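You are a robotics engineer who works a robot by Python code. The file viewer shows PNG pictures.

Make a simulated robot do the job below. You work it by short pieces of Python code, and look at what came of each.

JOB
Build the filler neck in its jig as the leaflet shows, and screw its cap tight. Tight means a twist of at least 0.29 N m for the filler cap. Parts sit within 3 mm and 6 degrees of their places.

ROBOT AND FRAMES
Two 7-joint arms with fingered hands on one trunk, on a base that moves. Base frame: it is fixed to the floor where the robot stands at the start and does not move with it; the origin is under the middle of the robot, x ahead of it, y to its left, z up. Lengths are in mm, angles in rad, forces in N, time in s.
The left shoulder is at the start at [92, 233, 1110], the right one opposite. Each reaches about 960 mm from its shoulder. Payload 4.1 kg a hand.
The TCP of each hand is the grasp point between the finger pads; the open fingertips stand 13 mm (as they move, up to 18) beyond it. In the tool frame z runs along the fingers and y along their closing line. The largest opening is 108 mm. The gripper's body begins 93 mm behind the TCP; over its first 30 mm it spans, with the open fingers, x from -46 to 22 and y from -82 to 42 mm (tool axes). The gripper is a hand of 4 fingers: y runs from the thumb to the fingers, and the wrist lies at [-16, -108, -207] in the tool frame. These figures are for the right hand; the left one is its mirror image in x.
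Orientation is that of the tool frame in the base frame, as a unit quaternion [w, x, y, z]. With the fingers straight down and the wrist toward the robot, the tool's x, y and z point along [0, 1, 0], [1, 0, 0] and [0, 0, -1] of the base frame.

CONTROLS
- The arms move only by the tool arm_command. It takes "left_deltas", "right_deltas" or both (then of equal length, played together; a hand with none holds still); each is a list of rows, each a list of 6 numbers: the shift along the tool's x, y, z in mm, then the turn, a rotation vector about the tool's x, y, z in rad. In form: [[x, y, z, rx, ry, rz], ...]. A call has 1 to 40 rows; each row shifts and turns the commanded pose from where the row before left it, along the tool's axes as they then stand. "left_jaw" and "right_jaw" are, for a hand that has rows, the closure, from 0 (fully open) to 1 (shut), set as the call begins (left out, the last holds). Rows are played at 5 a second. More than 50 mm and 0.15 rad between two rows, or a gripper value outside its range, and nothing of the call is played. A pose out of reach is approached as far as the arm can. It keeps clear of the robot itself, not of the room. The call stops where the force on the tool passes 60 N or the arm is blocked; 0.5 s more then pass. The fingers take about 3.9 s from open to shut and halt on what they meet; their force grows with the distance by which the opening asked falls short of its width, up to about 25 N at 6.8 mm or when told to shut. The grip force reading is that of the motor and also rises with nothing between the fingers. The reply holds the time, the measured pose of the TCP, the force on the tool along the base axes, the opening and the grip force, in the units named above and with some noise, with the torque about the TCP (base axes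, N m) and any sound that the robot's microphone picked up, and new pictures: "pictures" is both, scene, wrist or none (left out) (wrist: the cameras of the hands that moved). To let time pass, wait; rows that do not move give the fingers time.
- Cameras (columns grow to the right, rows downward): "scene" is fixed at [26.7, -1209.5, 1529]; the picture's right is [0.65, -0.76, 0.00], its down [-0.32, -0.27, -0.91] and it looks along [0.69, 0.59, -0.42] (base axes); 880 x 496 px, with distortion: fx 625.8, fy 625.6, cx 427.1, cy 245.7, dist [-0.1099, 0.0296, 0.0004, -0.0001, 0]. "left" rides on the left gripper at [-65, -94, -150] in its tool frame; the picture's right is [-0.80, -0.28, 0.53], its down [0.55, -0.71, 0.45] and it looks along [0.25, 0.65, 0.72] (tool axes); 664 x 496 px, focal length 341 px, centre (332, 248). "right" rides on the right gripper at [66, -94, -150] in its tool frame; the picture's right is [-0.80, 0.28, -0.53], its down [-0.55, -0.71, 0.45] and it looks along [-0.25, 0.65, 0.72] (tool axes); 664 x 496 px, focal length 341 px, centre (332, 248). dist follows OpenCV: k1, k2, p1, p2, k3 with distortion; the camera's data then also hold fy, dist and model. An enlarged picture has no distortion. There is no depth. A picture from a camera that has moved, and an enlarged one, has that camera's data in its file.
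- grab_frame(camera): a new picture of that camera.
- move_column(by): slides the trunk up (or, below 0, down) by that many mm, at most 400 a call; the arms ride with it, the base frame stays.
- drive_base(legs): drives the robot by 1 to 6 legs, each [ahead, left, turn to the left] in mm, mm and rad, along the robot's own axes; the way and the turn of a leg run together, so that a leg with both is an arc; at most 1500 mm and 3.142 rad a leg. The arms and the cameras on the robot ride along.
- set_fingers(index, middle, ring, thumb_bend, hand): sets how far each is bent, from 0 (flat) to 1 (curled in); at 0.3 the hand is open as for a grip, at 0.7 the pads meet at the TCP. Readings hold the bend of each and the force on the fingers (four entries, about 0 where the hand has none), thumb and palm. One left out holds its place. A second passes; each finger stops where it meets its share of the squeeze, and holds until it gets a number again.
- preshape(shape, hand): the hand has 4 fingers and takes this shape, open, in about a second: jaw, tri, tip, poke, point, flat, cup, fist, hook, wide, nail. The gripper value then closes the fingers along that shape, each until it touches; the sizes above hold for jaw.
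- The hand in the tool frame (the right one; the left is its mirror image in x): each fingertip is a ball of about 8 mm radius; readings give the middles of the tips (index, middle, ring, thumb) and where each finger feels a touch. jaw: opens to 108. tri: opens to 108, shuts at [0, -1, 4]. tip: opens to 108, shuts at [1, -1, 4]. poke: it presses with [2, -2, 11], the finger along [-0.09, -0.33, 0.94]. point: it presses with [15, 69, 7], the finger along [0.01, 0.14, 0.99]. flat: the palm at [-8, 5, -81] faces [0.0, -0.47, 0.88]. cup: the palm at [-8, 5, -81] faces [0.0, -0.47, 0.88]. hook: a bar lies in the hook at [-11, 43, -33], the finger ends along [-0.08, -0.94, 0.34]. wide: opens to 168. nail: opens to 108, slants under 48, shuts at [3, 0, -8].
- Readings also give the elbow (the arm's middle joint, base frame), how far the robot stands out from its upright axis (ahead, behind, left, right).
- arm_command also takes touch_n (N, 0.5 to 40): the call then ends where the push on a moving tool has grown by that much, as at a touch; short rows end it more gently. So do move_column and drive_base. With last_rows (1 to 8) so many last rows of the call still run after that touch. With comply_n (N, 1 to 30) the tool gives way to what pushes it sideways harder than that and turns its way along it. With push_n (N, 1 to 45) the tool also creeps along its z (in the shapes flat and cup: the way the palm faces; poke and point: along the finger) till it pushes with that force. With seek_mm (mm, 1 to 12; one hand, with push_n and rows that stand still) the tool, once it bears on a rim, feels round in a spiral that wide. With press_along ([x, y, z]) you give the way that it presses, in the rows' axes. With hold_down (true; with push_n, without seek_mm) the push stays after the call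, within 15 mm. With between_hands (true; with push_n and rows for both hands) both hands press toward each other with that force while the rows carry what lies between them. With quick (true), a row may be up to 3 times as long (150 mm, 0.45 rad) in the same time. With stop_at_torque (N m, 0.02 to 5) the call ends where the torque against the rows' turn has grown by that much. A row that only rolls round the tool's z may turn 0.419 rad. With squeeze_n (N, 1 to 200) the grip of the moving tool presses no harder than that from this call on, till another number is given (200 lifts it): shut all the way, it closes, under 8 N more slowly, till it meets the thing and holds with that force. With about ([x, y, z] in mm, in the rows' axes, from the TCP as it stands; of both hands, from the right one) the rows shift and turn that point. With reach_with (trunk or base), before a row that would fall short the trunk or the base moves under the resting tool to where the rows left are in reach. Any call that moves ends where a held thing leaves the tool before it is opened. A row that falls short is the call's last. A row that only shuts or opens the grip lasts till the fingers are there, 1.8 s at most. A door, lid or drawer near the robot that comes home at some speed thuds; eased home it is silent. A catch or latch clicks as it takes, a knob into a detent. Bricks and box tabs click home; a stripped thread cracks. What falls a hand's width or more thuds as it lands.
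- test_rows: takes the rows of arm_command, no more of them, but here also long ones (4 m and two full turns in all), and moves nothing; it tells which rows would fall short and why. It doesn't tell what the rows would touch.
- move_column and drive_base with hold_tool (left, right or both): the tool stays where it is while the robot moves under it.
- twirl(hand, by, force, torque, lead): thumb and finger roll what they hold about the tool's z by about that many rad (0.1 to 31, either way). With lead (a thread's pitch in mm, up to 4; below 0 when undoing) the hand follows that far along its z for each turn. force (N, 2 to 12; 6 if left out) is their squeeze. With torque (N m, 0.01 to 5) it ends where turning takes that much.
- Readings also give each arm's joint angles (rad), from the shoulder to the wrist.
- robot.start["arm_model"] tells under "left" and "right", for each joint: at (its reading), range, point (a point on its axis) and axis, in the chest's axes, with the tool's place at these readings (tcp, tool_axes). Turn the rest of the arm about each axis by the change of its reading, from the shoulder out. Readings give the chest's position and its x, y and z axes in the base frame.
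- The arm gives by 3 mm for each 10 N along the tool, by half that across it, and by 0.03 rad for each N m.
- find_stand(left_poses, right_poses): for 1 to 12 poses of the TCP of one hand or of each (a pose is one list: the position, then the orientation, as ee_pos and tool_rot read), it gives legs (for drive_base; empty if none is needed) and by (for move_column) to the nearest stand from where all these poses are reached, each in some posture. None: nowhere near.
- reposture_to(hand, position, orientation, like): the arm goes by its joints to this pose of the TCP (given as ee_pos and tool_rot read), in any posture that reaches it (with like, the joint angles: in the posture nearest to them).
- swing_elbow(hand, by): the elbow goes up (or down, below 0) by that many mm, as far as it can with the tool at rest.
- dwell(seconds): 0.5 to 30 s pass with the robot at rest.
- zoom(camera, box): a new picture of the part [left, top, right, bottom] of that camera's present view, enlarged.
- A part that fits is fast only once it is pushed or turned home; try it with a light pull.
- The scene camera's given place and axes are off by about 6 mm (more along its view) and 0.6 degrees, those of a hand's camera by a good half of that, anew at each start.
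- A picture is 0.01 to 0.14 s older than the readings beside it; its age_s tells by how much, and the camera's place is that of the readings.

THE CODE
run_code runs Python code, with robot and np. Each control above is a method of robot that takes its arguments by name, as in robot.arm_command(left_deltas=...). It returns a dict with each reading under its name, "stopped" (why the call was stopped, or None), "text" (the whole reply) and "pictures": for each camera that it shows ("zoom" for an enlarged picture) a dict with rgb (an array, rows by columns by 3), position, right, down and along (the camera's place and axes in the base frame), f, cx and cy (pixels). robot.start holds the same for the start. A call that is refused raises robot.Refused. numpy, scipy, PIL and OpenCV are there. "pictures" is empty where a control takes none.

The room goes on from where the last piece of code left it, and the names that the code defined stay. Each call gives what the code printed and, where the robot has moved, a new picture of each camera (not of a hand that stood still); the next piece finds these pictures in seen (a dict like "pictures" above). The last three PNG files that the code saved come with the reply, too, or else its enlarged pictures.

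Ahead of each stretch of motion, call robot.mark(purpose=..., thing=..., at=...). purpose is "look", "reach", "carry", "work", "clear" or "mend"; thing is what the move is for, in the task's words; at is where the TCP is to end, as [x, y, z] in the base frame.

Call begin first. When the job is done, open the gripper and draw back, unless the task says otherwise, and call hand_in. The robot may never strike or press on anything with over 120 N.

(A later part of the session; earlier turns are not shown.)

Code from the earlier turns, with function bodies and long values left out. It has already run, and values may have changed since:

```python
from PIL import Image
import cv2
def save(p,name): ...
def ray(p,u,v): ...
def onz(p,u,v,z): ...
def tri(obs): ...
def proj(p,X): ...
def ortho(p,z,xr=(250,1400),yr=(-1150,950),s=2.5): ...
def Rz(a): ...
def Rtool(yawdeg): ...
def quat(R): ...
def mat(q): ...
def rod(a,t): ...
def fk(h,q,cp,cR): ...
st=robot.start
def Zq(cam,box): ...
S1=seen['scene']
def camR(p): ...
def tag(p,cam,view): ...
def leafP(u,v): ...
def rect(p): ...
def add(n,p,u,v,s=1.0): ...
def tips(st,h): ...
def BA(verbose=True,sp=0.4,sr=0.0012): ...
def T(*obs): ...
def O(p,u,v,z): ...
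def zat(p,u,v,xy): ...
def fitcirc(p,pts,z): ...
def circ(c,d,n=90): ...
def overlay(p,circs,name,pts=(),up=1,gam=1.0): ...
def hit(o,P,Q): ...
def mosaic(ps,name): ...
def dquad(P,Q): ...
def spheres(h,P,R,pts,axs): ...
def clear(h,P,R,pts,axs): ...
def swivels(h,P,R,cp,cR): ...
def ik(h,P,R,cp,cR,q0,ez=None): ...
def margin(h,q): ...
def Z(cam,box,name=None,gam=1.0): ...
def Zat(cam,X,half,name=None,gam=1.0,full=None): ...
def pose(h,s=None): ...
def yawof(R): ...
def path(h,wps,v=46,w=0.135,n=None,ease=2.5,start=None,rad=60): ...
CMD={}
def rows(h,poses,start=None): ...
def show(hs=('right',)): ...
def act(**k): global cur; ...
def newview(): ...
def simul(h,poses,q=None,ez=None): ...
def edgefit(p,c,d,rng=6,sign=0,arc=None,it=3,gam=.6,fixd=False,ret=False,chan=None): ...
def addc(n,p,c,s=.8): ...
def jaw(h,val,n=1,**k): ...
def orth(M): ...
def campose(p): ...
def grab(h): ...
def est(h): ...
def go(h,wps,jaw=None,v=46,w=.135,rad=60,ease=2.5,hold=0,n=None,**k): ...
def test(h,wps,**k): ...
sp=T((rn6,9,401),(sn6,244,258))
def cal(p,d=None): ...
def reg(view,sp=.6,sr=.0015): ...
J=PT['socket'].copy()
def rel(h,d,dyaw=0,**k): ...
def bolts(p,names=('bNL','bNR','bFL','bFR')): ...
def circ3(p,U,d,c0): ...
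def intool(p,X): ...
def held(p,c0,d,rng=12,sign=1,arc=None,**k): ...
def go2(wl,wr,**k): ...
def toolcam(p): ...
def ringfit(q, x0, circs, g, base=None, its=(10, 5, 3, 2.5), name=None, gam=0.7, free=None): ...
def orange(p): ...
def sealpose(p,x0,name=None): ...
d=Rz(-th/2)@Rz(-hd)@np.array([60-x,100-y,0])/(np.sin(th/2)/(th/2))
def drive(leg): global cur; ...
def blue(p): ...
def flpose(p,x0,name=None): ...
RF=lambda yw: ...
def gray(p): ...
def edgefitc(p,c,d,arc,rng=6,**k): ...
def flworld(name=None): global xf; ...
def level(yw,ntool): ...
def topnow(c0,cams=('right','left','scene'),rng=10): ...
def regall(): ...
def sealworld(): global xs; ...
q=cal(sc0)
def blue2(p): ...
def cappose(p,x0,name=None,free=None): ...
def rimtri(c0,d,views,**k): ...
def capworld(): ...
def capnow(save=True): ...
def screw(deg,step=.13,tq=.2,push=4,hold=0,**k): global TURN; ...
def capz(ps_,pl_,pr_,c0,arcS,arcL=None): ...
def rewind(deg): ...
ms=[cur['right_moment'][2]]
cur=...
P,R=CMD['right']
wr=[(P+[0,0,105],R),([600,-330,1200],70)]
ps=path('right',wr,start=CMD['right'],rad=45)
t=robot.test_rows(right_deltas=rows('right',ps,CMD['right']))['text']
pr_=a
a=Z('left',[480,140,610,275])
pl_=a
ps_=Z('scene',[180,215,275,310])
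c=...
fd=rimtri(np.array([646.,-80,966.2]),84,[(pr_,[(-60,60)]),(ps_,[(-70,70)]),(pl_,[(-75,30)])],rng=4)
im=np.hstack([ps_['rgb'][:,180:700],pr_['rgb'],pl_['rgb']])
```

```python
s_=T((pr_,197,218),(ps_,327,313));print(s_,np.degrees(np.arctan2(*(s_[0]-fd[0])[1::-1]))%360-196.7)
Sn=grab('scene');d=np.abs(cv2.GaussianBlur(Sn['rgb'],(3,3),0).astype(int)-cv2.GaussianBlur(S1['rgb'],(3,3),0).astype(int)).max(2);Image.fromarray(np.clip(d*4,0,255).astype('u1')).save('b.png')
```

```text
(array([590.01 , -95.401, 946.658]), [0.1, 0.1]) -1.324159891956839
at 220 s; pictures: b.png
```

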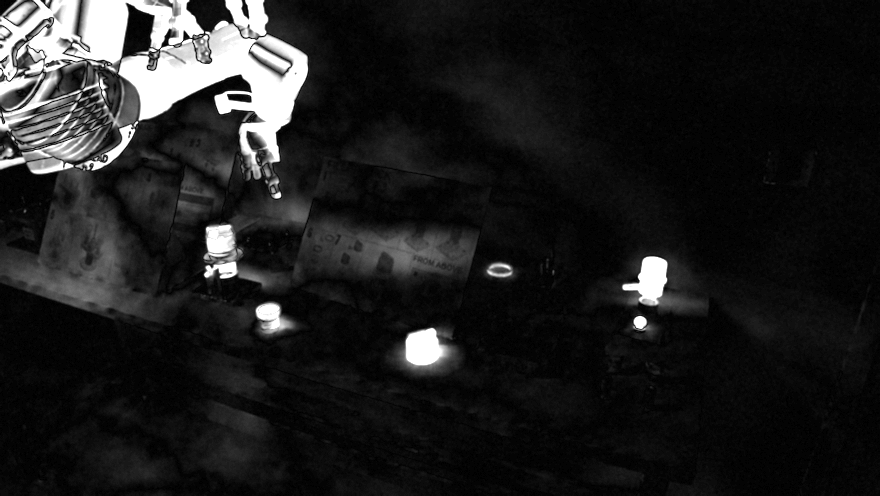

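Request:
hand_in()

```text
Handed in.
```

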